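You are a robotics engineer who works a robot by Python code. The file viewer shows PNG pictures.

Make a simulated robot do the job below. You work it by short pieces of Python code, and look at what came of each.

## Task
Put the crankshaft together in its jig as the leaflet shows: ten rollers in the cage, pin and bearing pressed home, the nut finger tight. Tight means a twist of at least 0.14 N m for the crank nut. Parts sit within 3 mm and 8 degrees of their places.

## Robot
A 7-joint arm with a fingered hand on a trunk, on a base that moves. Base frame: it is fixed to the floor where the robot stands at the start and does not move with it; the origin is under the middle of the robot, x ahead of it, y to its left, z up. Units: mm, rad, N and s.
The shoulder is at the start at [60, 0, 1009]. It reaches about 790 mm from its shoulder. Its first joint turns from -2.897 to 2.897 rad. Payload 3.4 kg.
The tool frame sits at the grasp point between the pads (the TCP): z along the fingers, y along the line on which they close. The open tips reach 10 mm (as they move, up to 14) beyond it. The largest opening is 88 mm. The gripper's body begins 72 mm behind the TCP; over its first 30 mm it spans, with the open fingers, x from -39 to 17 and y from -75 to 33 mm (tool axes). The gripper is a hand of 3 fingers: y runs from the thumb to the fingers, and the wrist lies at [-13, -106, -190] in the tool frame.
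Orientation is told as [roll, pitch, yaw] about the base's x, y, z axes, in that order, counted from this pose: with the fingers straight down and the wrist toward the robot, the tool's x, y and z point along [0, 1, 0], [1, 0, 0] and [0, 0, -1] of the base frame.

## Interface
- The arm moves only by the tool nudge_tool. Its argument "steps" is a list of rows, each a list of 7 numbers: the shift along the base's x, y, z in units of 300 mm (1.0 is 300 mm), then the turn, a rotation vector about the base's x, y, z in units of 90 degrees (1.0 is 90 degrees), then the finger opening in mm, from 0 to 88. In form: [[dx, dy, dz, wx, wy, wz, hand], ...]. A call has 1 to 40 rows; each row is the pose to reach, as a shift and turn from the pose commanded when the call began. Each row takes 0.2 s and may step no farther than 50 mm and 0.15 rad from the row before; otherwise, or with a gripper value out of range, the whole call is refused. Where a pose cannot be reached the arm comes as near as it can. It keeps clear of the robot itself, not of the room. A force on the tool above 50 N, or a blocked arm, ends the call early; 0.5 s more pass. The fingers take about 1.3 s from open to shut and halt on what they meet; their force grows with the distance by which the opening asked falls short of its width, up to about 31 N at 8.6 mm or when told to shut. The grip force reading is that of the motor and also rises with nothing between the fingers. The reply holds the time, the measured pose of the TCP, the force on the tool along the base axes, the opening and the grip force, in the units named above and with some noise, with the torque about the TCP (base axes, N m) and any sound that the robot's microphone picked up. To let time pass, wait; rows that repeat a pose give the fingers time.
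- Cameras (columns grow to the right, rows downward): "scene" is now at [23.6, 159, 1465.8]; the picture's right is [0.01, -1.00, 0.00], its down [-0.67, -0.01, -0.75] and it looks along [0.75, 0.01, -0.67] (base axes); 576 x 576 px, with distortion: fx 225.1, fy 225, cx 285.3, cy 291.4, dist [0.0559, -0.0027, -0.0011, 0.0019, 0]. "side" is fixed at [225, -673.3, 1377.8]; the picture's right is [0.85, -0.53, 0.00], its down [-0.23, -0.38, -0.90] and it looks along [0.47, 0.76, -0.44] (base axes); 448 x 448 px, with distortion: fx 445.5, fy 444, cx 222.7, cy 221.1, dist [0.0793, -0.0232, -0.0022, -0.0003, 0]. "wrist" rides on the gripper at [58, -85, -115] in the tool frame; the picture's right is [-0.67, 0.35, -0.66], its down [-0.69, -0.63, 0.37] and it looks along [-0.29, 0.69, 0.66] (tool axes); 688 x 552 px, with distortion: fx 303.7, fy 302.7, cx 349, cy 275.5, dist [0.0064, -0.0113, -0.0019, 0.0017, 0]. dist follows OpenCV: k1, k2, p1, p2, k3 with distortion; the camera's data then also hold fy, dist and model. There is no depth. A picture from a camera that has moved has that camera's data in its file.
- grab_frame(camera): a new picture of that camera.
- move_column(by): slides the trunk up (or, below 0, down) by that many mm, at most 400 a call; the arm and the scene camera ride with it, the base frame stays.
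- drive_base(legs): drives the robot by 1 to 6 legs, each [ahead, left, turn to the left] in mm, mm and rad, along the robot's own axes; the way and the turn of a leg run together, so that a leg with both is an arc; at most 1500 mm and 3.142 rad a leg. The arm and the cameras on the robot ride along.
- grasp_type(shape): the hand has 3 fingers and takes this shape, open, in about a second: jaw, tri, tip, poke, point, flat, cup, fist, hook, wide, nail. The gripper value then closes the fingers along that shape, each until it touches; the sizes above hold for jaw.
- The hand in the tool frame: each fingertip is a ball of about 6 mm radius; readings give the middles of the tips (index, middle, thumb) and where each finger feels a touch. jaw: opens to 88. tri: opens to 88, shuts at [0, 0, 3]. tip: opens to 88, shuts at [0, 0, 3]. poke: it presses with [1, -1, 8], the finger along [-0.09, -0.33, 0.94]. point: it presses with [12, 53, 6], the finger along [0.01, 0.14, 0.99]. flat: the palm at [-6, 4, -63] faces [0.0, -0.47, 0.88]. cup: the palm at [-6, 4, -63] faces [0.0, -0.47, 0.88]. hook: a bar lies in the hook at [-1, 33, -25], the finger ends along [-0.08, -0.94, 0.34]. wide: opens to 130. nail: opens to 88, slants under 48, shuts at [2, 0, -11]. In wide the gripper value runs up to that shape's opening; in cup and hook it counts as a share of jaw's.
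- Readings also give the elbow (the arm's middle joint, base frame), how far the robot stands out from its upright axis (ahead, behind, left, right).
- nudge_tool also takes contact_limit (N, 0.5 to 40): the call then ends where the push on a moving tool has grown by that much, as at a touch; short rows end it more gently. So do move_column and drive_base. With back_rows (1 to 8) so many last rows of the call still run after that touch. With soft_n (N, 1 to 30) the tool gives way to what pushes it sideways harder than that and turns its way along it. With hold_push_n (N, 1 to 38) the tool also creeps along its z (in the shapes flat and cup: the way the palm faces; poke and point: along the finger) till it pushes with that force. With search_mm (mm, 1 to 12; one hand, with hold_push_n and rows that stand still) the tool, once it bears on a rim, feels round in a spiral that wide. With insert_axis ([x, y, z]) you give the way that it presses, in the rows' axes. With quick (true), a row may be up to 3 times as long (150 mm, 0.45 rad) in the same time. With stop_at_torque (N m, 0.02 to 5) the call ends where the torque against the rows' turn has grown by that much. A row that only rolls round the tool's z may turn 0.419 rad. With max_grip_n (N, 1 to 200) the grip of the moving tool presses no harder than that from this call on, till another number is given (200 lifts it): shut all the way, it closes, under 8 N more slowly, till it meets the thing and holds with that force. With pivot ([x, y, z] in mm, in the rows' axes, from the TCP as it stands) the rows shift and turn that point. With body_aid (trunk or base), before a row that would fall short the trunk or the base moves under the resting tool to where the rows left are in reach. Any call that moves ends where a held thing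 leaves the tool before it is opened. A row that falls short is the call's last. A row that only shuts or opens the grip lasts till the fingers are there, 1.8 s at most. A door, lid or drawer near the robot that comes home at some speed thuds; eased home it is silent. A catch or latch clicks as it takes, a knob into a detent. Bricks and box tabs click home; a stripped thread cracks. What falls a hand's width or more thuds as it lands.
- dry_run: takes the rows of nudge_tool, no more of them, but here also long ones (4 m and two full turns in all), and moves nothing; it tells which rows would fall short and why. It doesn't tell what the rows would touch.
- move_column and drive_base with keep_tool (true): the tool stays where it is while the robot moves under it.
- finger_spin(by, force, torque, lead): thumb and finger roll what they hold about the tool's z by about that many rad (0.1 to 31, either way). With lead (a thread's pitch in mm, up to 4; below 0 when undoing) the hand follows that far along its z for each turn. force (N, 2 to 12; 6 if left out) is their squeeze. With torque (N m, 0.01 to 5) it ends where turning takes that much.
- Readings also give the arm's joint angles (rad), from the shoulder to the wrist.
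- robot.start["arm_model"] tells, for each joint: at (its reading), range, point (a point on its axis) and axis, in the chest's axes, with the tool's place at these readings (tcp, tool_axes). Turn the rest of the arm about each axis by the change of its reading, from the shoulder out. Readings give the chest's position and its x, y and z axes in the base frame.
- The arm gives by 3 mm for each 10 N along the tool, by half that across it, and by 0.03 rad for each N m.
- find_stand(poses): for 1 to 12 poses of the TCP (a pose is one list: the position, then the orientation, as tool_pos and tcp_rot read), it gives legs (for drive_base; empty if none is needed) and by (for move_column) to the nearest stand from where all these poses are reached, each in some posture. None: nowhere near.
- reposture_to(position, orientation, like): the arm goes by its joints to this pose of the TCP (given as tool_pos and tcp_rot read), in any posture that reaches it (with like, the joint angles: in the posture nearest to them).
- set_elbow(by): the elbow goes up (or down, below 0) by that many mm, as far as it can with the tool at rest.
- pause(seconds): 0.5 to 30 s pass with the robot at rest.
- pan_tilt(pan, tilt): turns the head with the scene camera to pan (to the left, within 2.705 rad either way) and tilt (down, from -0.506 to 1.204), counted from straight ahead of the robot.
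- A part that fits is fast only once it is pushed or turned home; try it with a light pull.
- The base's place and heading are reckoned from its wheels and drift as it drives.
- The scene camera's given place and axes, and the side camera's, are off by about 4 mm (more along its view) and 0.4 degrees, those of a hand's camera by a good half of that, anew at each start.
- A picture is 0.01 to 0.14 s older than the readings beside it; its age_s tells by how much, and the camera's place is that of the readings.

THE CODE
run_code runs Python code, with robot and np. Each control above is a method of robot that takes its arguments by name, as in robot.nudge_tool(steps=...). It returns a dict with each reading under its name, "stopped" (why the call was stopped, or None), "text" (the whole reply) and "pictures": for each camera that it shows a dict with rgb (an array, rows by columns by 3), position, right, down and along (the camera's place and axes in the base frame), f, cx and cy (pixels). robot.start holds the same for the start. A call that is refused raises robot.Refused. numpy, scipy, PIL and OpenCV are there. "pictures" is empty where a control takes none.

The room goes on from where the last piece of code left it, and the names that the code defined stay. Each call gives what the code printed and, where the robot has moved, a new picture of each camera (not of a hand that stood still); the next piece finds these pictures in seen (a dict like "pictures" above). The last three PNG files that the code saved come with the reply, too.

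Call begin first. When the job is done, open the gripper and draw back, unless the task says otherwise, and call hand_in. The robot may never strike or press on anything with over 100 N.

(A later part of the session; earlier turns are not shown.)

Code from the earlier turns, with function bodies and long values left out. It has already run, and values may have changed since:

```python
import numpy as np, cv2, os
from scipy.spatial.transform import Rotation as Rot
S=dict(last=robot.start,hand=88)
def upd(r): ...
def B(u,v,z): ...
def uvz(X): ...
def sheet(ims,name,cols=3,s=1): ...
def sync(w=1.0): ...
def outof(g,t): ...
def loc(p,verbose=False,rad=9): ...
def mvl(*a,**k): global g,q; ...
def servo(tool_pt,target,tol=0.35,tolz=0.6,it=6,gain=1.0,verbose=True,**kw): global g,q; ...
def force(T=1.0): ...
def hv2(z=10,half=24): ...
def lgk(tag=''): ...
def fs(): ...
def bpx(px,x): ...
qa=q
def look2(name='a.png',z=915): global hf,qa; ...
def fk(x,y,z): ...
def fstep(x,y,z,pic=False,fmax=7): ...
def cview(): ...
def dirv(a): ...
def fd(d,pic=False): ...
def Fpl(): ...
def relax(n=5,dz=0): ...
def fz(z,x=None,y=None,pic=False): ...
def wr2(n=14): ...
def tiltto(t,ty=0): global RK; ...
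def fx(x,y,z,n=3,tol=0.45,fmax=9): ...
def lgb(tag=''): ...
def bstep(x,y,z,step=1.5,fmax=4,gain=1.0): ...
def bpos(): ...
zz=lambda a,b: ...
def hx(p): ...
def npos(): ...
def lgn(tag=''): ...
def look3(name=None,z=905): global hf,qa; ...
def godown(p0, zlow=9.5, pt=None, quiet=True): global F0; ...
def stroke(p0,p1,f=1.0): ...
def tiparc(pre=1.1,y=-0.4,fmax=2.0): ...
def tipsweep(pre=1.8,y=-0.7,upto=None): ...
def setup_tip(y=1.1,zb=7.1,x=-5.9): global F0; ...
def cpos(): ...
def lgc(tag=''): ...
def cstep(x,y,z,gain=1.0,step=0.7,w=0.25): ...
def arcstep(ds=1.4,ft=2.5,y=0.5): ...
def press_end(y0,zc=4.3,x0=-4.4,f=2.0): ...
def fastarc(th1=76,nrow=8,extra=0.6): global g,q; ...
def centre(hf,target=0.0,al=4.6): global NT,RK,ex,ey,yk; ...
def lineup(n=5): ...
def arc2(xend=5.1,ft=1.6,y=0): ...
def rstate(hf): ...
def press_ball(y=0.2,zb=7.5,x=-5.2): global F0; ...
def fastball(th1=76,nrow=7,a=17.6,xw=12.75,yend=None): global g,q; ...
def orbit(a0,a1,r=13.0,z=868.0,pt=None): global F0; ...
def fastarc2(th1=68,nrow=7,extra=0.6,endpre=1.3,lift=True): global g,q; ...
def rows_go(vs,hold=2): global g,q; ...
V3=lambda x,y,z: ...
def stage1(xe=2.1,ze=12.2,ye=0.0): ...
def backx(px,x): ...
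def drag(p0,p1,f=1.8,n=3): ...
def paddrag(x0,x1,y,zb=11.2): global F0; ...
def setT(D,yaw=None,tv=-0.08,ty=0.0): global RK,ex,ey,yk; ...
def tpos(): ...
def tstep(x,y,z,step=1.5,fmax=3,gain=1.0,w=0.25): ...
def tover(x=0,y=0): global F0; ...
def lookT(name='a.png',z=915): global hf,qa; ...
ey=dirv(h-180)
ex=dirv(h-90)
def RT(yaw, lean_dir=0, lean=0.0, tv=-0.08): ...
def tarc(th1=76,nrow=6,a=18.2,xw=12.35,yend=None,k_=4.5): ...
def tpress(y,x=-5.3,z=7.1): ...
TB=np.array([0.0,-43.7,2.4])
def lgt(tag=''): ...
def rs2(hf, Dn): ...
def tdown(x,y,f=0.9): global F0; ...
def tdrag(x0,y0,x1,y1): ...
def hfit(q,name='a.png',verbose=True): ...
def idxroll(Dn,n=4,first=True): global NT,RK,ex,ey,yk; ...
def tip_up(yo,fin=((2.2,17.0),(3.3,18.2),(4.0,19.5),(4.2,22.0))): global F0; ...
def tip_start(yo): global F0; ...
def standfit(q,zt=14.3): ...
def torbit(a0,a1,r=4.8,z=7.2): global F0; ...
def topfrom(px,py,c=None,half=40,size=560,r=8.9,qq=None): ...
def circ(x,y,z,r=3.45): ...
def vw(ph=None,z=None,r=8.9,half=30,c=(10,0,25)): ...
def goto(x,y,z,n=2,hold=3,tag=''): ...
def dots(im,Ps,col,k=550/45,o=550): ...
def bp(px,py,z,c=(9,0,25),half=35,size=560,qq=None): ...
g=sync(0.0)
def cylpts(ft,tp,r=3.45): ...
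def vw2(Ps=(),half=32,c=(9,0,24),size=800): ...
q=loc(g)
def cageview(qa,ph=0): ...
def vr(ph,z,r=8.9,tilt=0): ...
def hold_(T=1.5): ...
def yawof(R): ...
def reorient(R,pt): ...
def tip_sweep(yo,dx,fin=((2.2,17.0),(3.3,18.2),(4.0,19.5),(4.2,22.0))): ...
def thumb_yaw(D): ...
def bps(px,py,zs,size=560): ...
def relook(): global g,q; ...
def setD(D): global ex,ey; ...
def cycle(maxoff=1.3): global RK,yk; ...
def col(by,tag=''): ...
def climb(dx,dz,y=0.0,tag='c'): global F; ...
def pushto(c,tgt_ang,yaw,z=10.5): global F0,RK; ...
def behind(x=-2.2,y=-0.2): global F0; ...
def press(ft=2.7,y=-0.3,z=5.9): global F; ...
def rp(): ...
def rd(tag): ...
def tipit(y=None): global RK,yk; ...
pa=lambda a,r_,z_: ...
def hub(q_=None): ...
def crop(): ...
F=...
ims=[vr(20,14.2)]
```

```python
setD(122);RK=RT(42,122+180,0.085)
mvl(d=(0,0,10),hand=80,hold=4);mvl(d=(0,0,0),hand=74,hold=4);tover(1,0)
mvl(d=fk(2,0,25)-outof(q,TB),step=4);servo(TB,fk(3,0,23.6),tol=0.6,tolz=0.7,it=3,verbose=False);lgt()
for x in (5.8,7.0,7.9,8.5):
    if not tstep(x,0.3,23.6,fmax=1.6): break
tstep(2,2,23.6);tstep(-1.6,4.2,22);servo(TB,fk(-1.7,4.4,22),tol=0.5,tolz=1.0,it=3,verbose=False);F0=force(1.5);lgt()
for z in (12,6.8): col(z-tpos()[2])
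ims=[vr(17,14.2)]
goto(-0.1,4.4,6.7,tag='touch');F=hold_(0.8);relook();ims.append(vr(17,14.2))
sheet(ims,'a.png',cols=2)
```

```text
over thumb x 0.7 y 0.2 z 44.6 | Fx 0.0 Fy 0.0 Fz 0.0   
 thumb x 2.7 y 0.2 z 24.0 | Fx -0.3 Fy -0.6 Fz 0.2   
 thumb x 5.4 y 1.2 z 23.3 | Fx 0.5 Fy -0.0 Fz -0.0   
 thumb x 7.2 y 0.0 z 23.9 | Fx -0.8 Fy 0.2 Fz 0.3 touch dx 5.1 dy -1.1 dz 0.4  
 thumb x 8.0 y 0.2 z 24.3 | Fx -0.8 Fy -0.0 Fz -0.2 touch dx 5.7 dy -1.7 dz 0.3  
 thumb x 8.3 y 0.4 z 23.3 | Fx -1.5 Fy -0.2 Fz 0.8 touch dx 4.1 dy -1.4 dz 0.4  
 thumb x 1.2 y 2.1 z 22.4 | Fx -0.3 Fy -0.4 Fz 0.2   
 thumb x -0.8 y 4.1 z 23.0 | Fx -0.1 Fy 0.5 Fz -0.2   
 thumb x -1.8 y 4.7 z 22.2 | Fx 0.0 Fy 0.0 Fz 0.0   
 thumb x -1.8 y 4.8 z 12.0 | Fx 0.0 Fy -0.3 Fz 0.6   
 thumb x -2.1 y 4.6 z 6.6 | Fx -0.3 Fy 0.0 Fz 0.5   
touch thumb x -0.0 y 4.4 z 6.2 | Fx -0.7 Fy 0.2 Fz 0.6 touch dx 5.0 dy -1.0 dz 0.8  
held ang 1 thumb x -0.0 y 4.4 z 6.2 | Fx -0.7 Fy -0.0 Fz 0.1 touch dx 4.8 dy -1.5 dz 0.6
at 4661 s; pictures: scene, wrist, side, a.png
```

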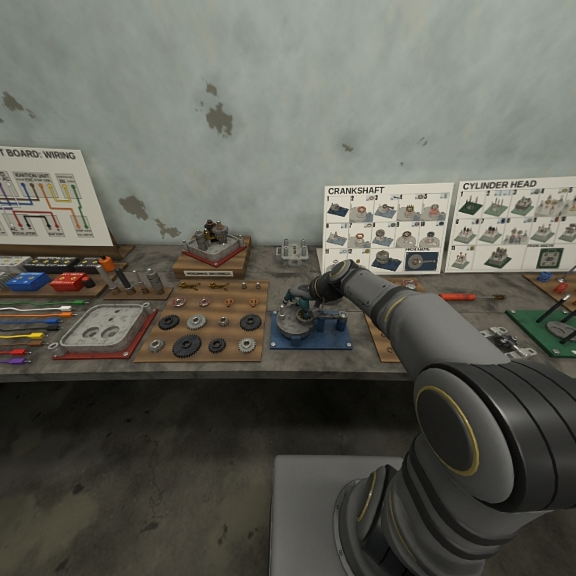

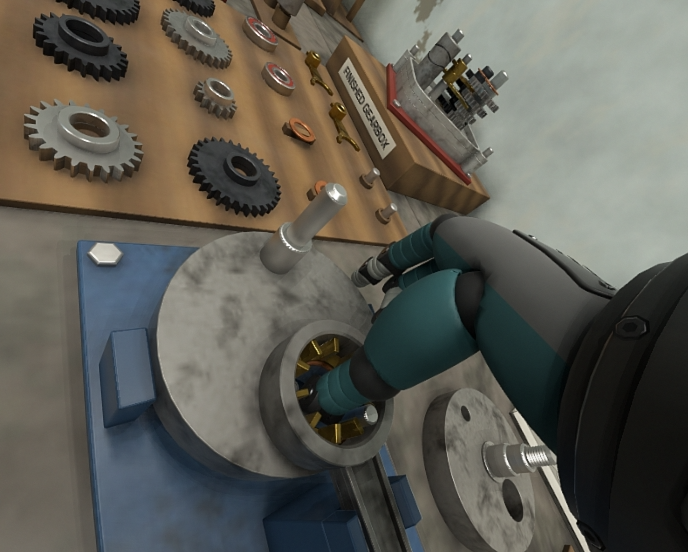

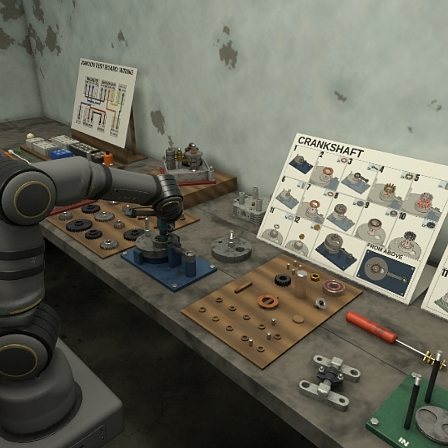

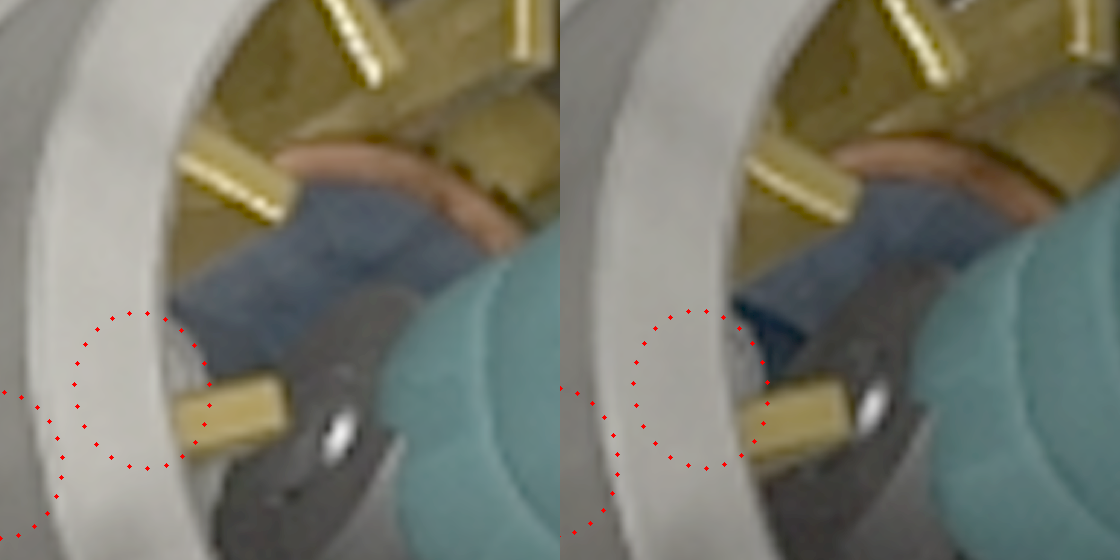

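```python
def bpv(px,py,z,size=560): return bp(px,py,z,c=(9,0,24),half=32,size=size)
A_,B_=bpv(290,203,32.9),bpv(285,402,32.9);m_=(A_+B_)/2;print(A_,B_,np.degrees(np.arctan2(m_[1],m_[0])),np.hypot(*m_))
ims=[]
for y in (2.2,0.0):
    goto(0.5,y,6.4,n=3,hold=3,tag='roll');F=hold_(0.8);relook();ims.append(vr(0,14.2))
    if not S['last'].get('touch'): break
sheet(ims,'a.png',cols=2)
```

```text
[13.1  3. ] [8.6 9.5] 29.943528572612028 12.521381712894149
roll thumb x 0.8 y 2.8 z 6.8 | Fx -0.6 Fy 0.3 Fz -0.3 touch dx 4.5 dy -0.4 dz 2.2  
held ang -13 thumb x 0.8 y 2.8 z 6.8 | Fx -0.8 Fy 0.2 Fz -0.4 touch dx 5.5 dy -0.7 dz 1.4  
roll thumb x 0.6 y -0.6 z 6.3 | Fx -1.0 Fy 0.1 Fz 0.2 touch dx 4.4 dy -0.3 dz 1.4  
held ang 6 thumb x 0.6 y -0.6 z 6.3 | Fx -1.1 Fy -0.1 Fz 0.1 touch dx 5.2 dy 0.5 dz 1.5
at 4665 s; pictures: scene, wrist, side, a.png
```

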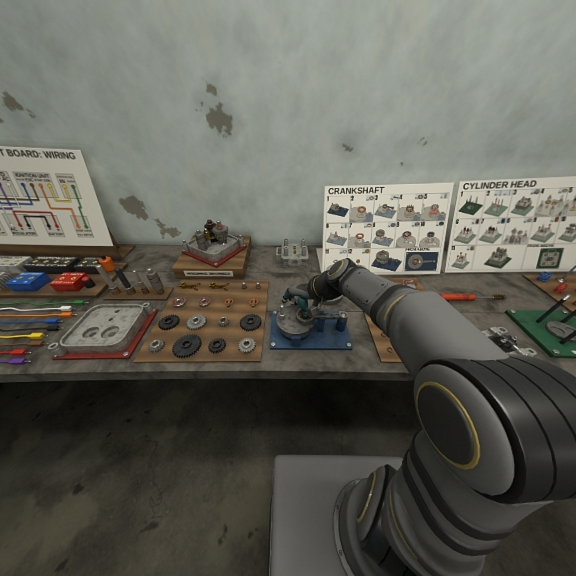

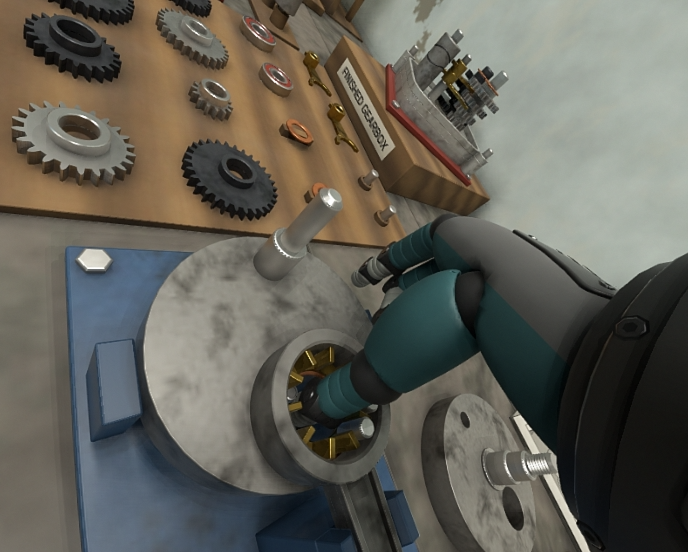

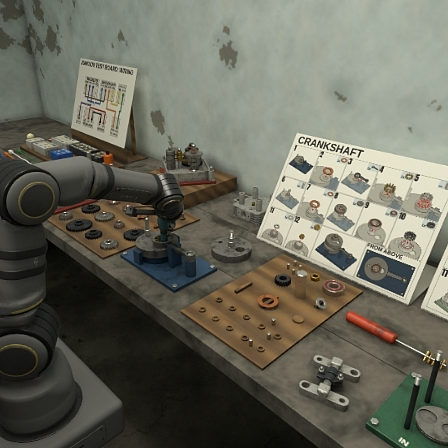

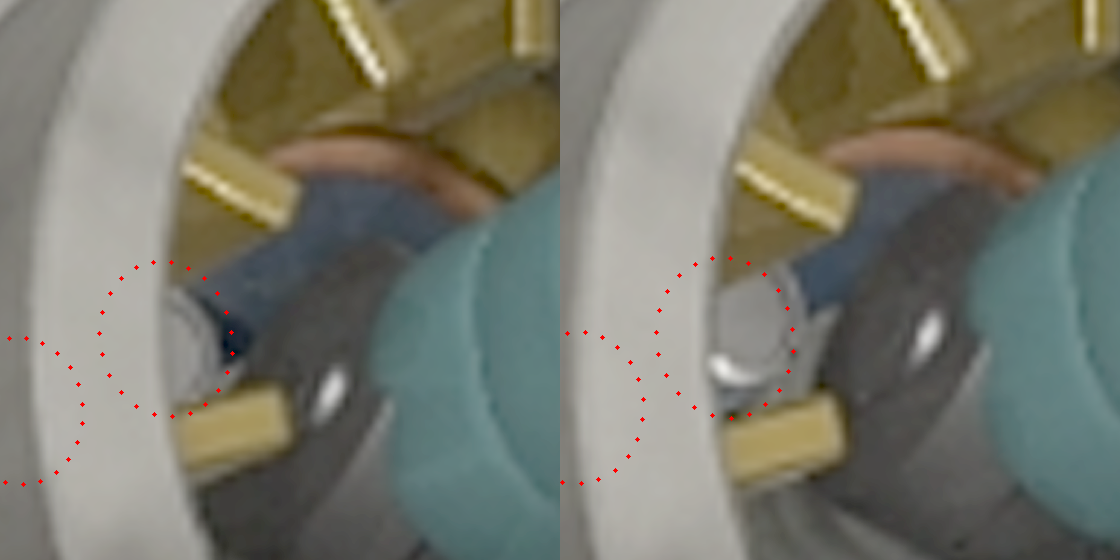

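```python
setD(118)
rows_go([V3(0.45,0.3,0)],hold=3);F=hold_(0.8);relook();lgt()
ims=[vr(0,14.2)]
if abs(tpos()[1])<0.6 and -F@ex>1.2:
    z0=tpos()[2]
    for by in (5.5,6):
        col(by,'up');F=hold_(0.6);ims.append(vr(0,tpos()[2]+14.2-z0))
        if -F@ex<0.9 or abs(F@ey)>0.4*abs(F@ex)+0.3: break
sheet(ims,'a.png',cols=3)
```

```text
held ang -0 thumb x 0.7 y -0.5 z 6.3 | Fx -1.0 Fy 0.0 Fz 0.0 touch dx 4.8 dy 0.6 dz 1.2  
 thumb x 0.7 y -0.5 z 6.3 | Fx -1.0 Fy 0.0 Fz 0.0 touch dx 4.8 dy 0.6 dz 1.2
at 4667 s; pictures: scene, wrist, side, a.png
```

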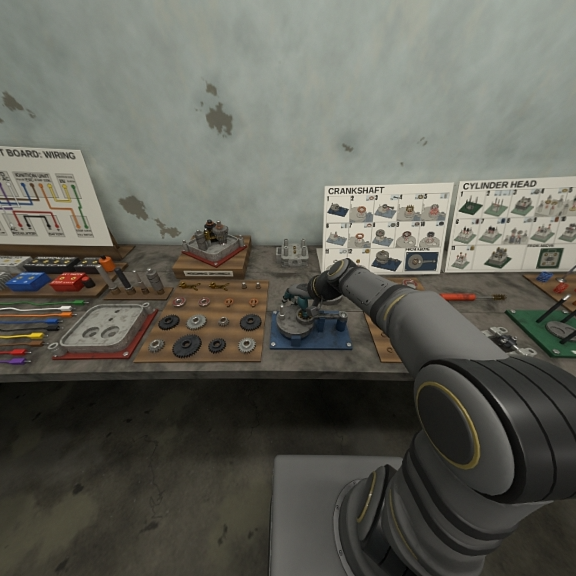

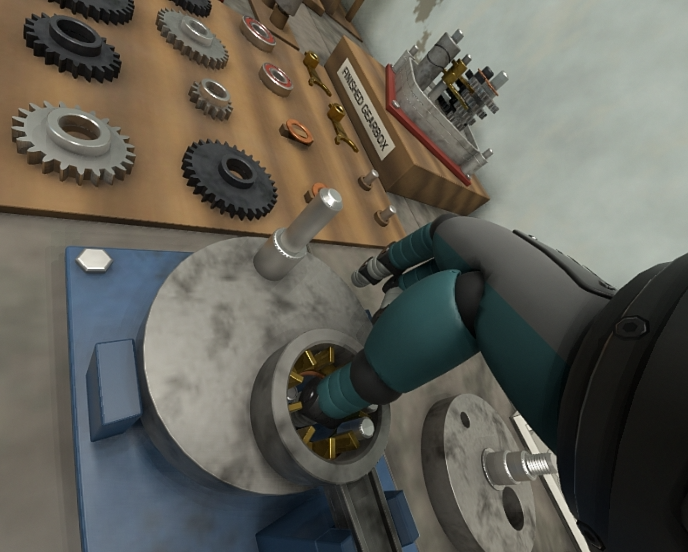

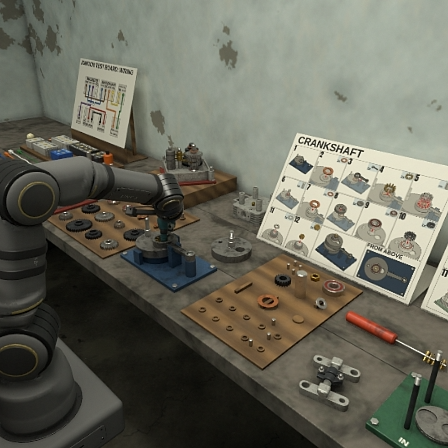

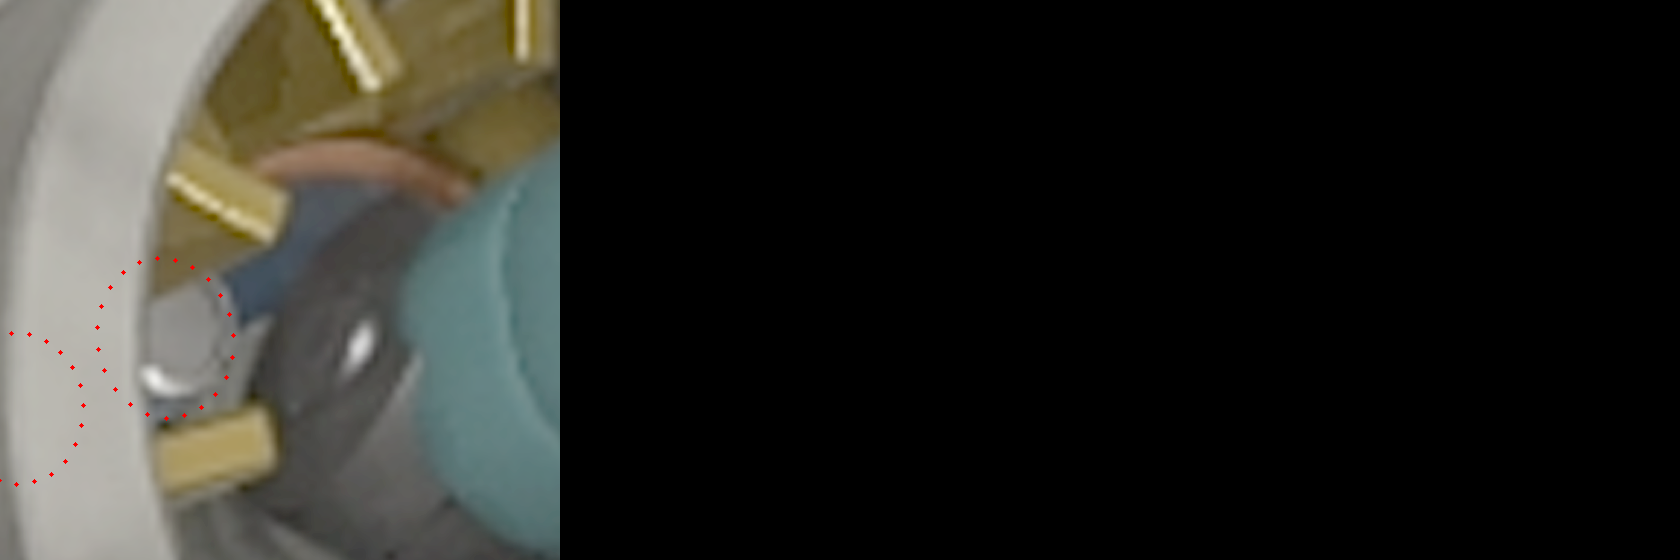

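```python
rows_go([V3(0.35,0.15,0)],hold=3);F=hold_(0.8);relook();lgt()
ims=[vr(0,14.2)]
if abs(tpos()[1])<0.7 and -F@ex>0.9:
    z0=tpos()[2]
    for by in (5.5,6):
        col(by,'up');F=hold_(0.6);ims.append(vr(0,tpos()[2]+14.2-z0))
        if -F@ex<0.7 or abs(F@ey)>0.4*abs(F@ex)+0.3: break
sheet(ims,'a.png',cols=3)
```

```text
held ang 7 thumb x 0.7 y -0.5 z 6.3 | Fx -1.1 Fy -0.1 Fz 0.2 touch dx 4.7 dy 0.7 dz 2.1  
 thumb x 0.7 y -0.5 z 6.3 | Fx -1.1 Fy -0.1 Fz 0.2 touch dx 4.7 dy 0.7 dz 2.1  
up thumb x 0.9 y -0.5 z 12.1 | Fx -1.2 Fy -0.3 Fz -0.2 touch dx 4.5 dy 0.0 dz 2.9  
held ang -9 thumb x 0.9 y -0.5 z 12.1 | Fx -1.1 Fy 0.2 Fz 0.2 touch dx 5.0 dy 0.7 dz 1.4  
up thumb x 0.8 y 0.1 z 18.1 | Fx -1.4 Fy -0.7 Fz 0.2 touch dx 4.7 dy 0.9 dz -0.5  
held ang -10 thumb x 0.8 y 0.1 z 18.1 | Fx -1.2 Fy 0.2 Fz -0.2 touch dx 4.2 dy 0.1 dz -1.6
at 4675 s; pictures: scene, wrist, side, a.png
```

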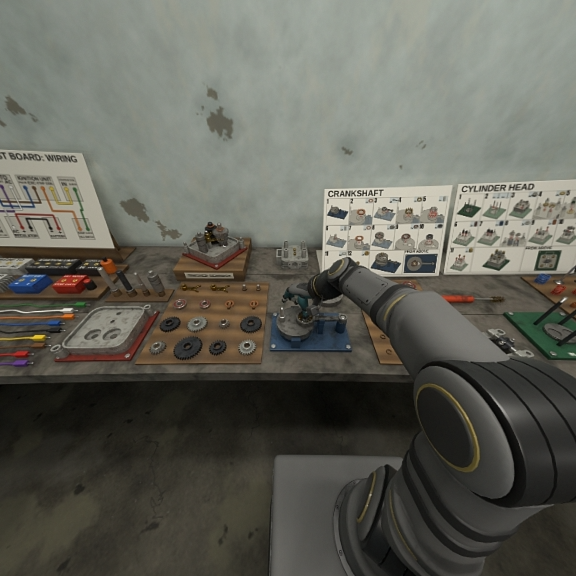

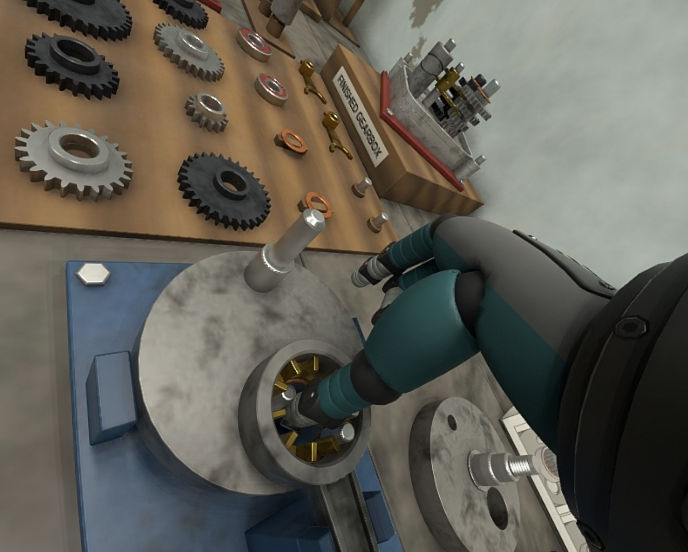

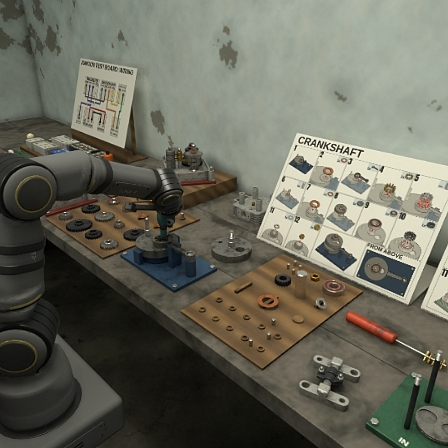

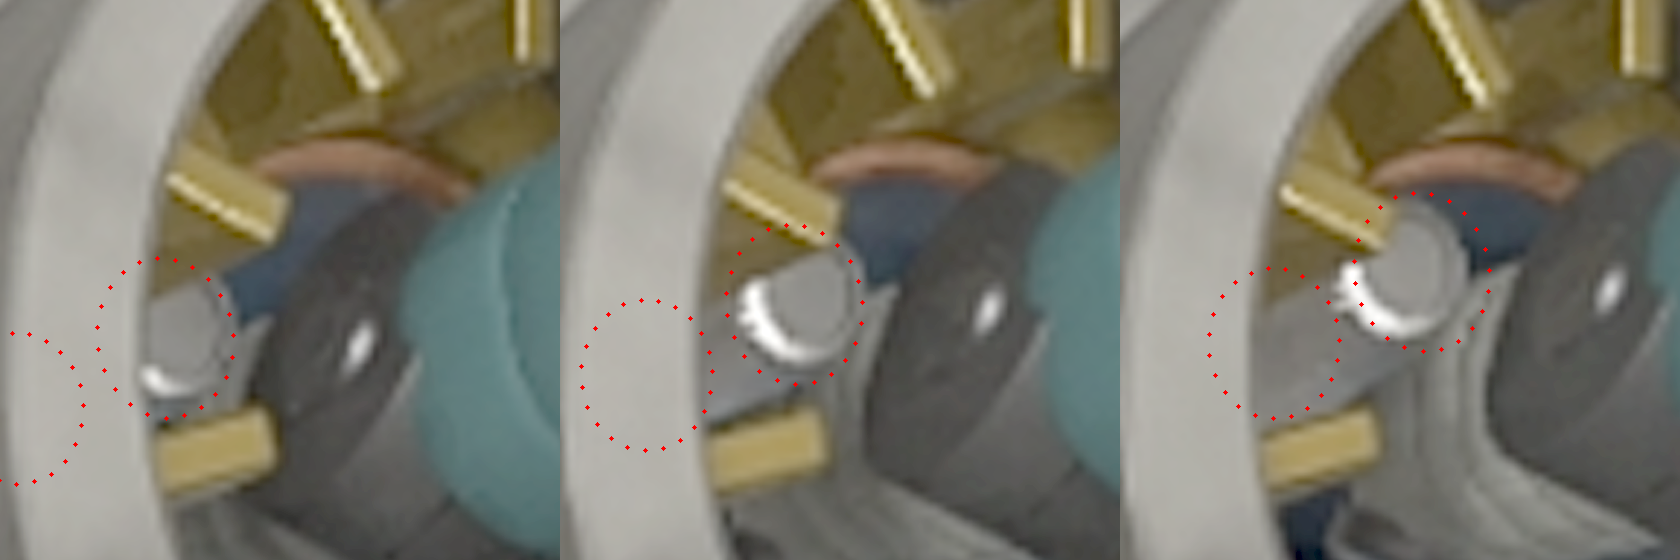

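```python
def vt(): return vw2(size=560,c=(9,0,27))
ims=[];f=1.2
for k in range(3):
    f=climb(0.45+np.clip((1.8-f)*0.5,-0.3,0.7),2.2,0.0);ims.append(vt())
    if f<0.7 or abs(F@ey)>0.45*f+0.4: break
sheet(ims,'a.png',cols=3)
```

```text
held ang -13 thumb x 1.6 y 0.1 z 19.9 | Fx -0.3 Fy 0.1 Fz 0.1 touch dx 4.5 dy 1.0 dz -0.9
at 4676 s; pictures: scene, wrist, side, a.png
```

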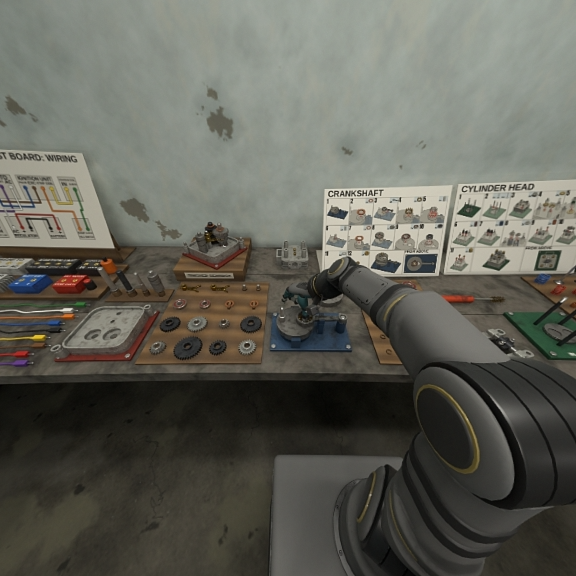

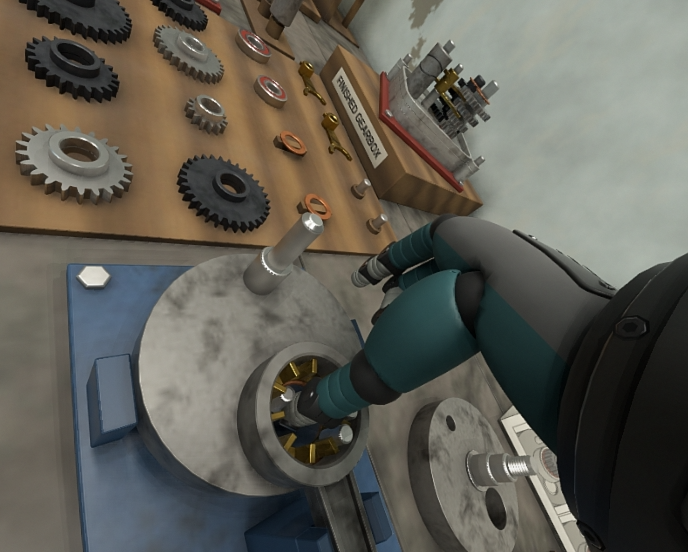

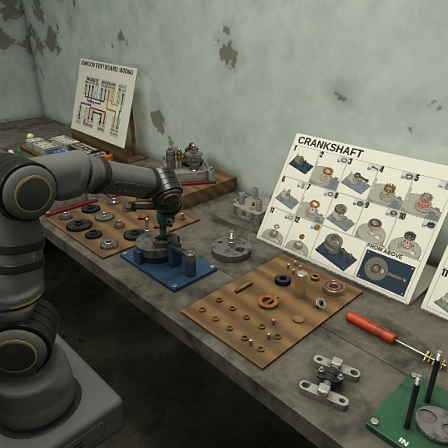

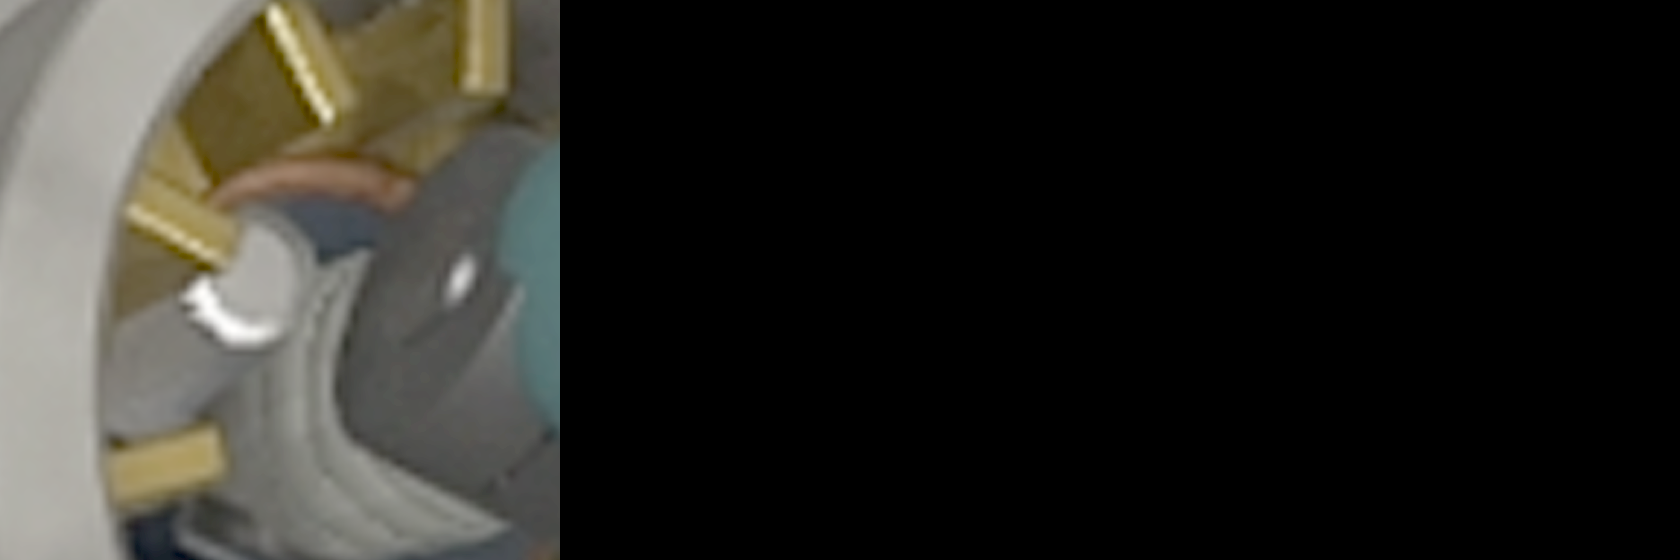

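```python
rows_go([V3(0.6,0,0),V3(1.1,0,0)],hold=2);F=hold_(0.6);relook();lgt()
def vo(tp,t,size=700):
    t=np.radians(t);tp=np.array(tp,float);return vw2(cylpts(tp-14.2*np.array([np.sin(t),0,np.cos(t)]),tp),size=size,c=(9,0,27))
sheet([vo((10.8,0,27),16),vw2(size=700,c=(9,0,27))],'a.png',cols=2)
```

```text
held ang 2 thumb x 2.0 y 0.1 z 20.5 | Fx -0.4 Fy -0.0 Fz -0.3 touch dx 2.9 dy 0.3 dz -0.6  
 thumb x 2.0 y 0.1 z 20.6 | Fx -0.4 Fy -0.0 Fz -0.3 touch dx 2.9 dy 0.3 dz -0.6
at 4678 s; pictures: scene, wrist, side, a.png
```

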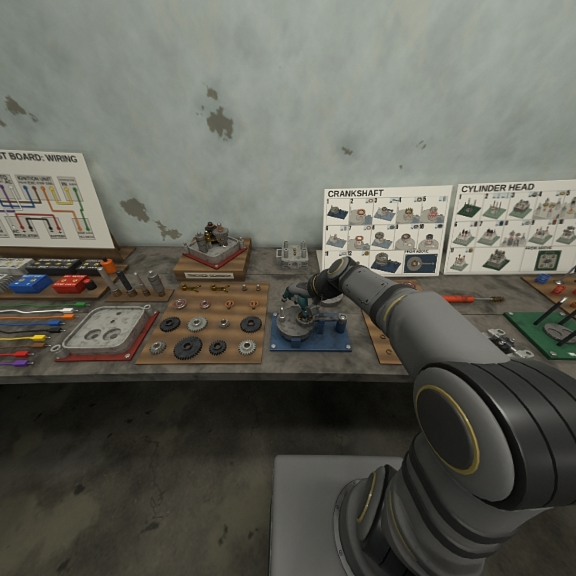

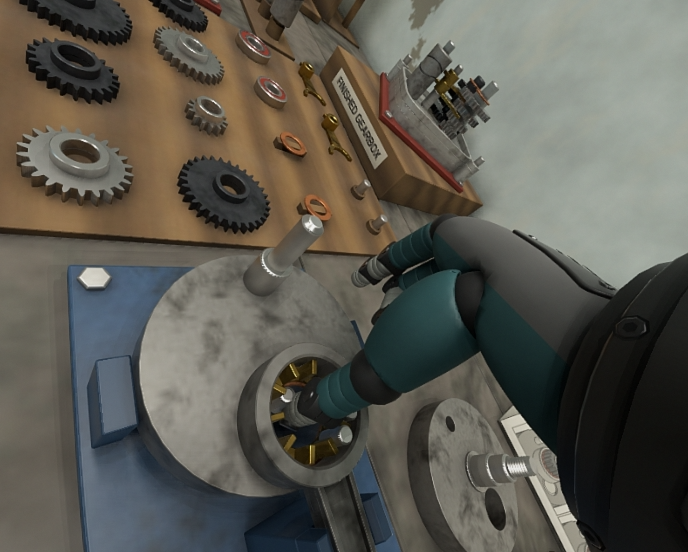

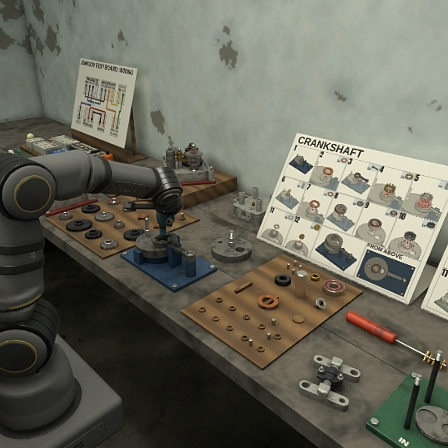

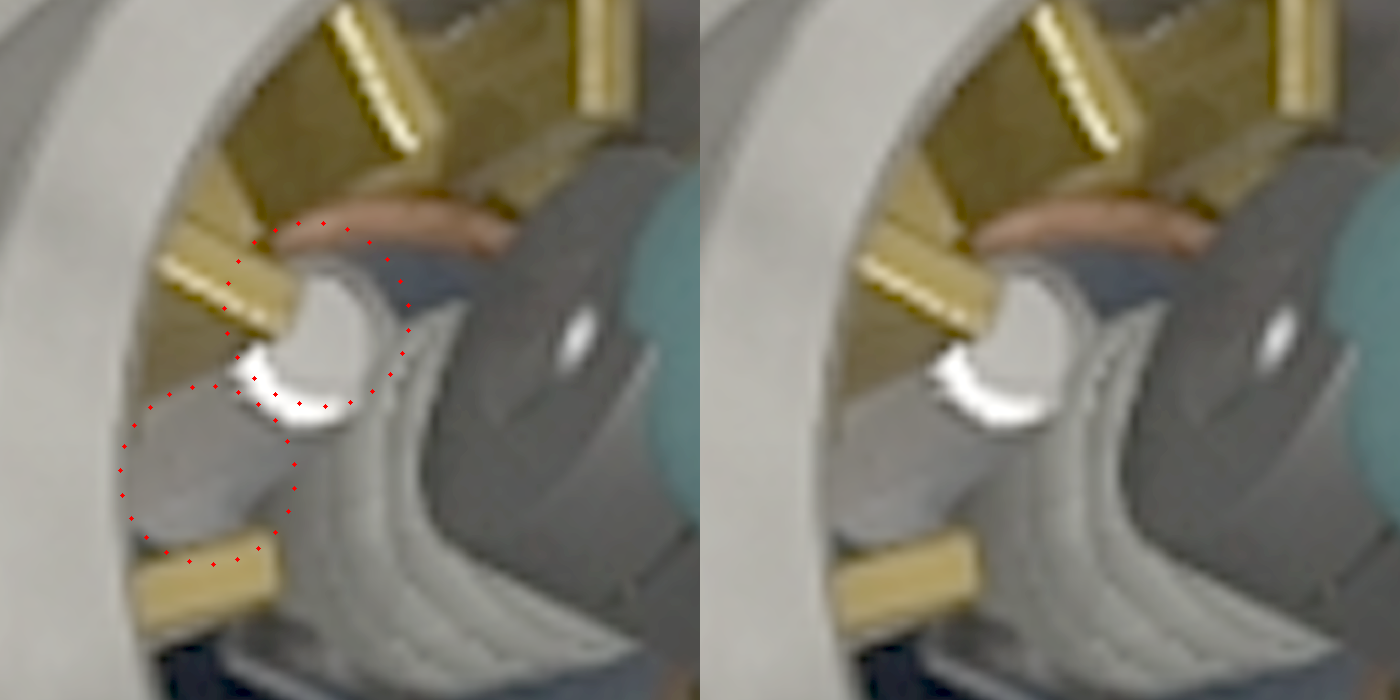

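```python
def roll_rows(d,dlean,n,hold=2):
    # move the thumb ball by d (x,y,z) while its top leans by dlean more away from D
    global g,q
    ax=B(*dirv(np.degrees(np.arctan2(ex[1],ex[0]))+180+90));pv=S['cR']@TB;rows=[]
    for k in range(1,n+1):
        Rk=Rot.from_rotvec(ax*dlean*k/n);dp=B(*V3(*(np.array(d)*k/n)))+pv-Rk.apply(pv)
        rows.append([float(x) for x in list(dp/300)+list(Rk.as_rotvec()/(np.pi/2))+[S['hand']]])
    r=upd(robot.nudge_tool(steps=rows+[rows[-1]]*hold));S['cp']=S['cp']+dp;S['cR']=Rk.as_matrix()@S['cR'];g=sync(0.0);q=loc(g);return r
roll_rows((-0.6,0.2,-3.0),0.16,22);lgt('down')
sheet([vo((9.5,0.5,26),5),vw2(size=700,c=(9,0,27))],'a.png',cols=2)
```

```text
down thumb x 2.2 y 0.5 z 16.7 | Fx -0.5 Fy 0.2 Fz 0.5 touch dx 3.0 dy 0.7 dz -0.4
at 4683 s; pictures: scene, wrist, side, a.png
```

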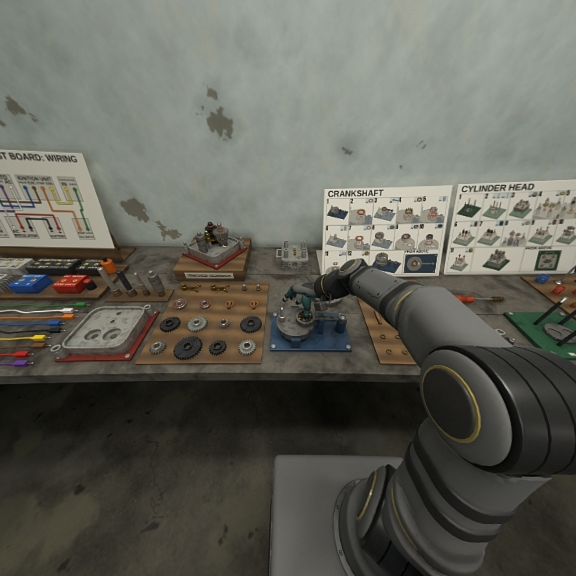

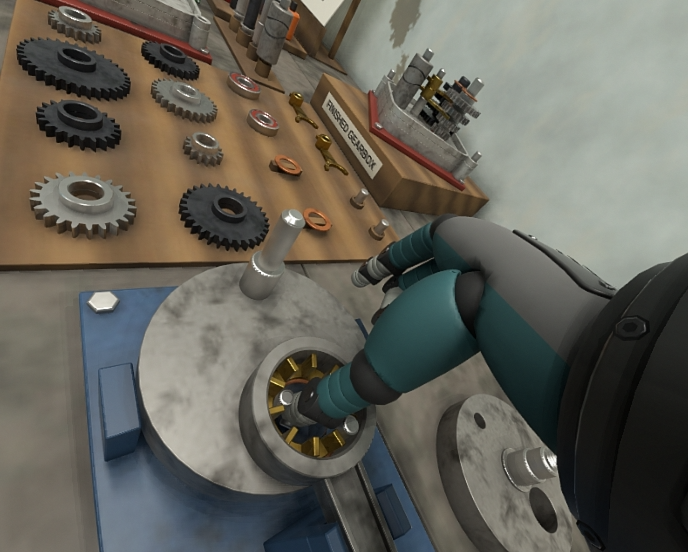

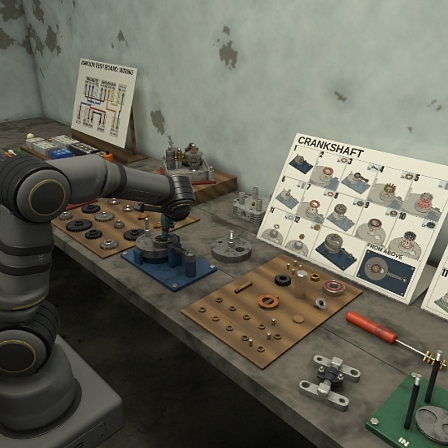

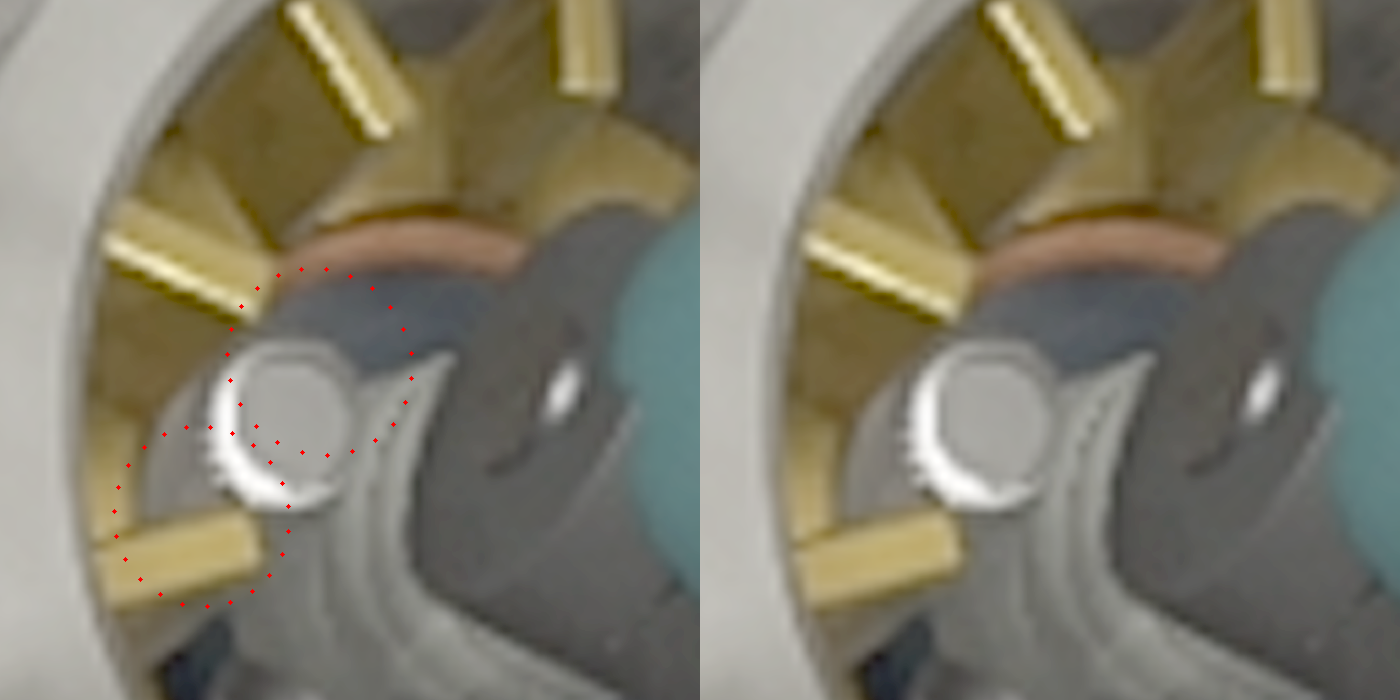

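```python
b=tpos();roll_rows((1.5-b[0],0.0,6.4-b[2]),-0.045,8,hold=3);lgt('down');F=hold_(0.8);relook();lgt()
print(np.degrees(np.arccos(uvz(S['cR']@np.array([0,0,-1.0]))[2])))
sheet([vr(0,14.2),vr(8,14.2)],'a.png',cols=2)
```

```text
down thumb x 1.2 y -0.0 z 7.1 | Fx -0.2 Fy -0.3 Fz 0.2   
held ang 66 thumb x 1.2 y -0.0 z 7.1 | Fx -0.1 Fy -0.2 Fz 0.1   
 thumb x 1.2 y -0.0 z 7.1 | Fx -0.1 Fy -0.2 Fz 0.1   
13.26162396770821
at 4686 s; pictures: scene, wrist, side, a.png
```

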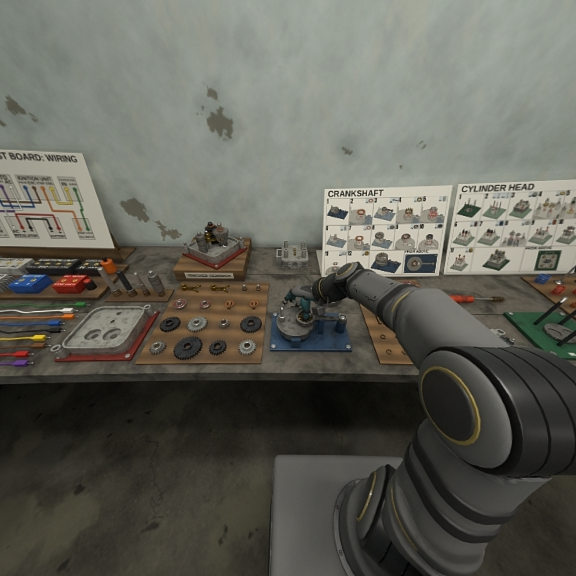

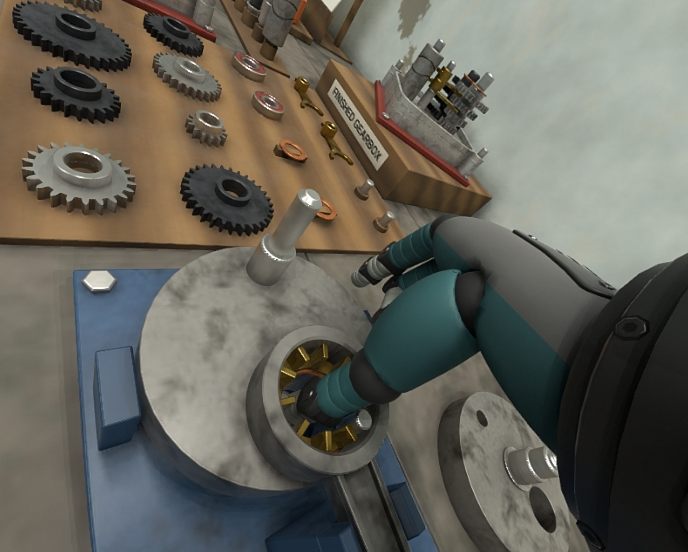

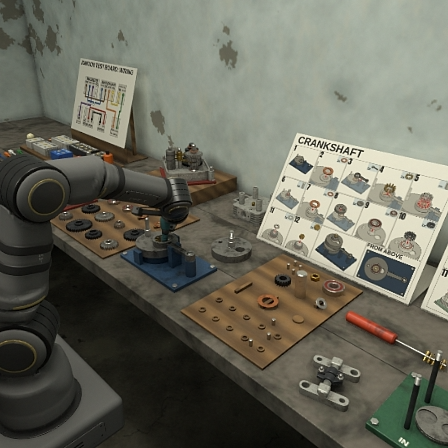

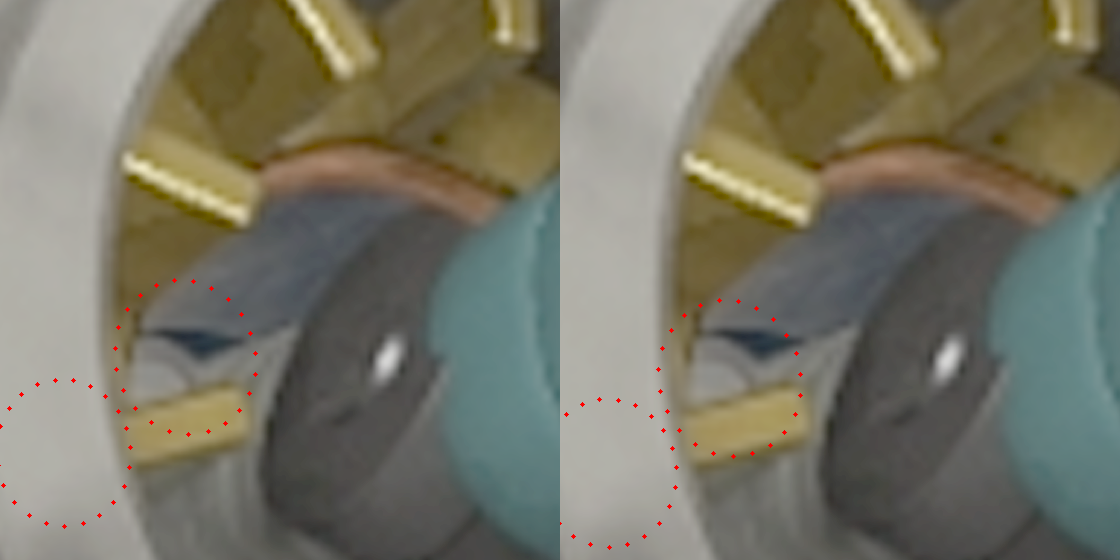

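```python
b=tpos();roll_rows((-2.0-b[0],-1.0,1.0),-0.115,4,hold=2);lgt('rel');col(16);mvl(d=(0,0,22),step=6)
lookT(None); c=standfit(qa); cageview(qa,-4)
```

```text
rel thumb x -0.7 y -0.9 z 7.6 | Fx 0.4 Fy -0.0 Fz -0.0   
 thumb x -1.0 y -1.5 z 23.8 | Fx 0.3 Fy -0.6 Fz -0.5   
c [-7.4  6.8] head 65 along 3.1 off 9.5 len 5.3 wid 4.9 dn 1.1
standing at [-6.7  6.1] ang 138 r 9.0 area 19.3
at 4692 s; pictures: scene, wrist, side, a.png
```

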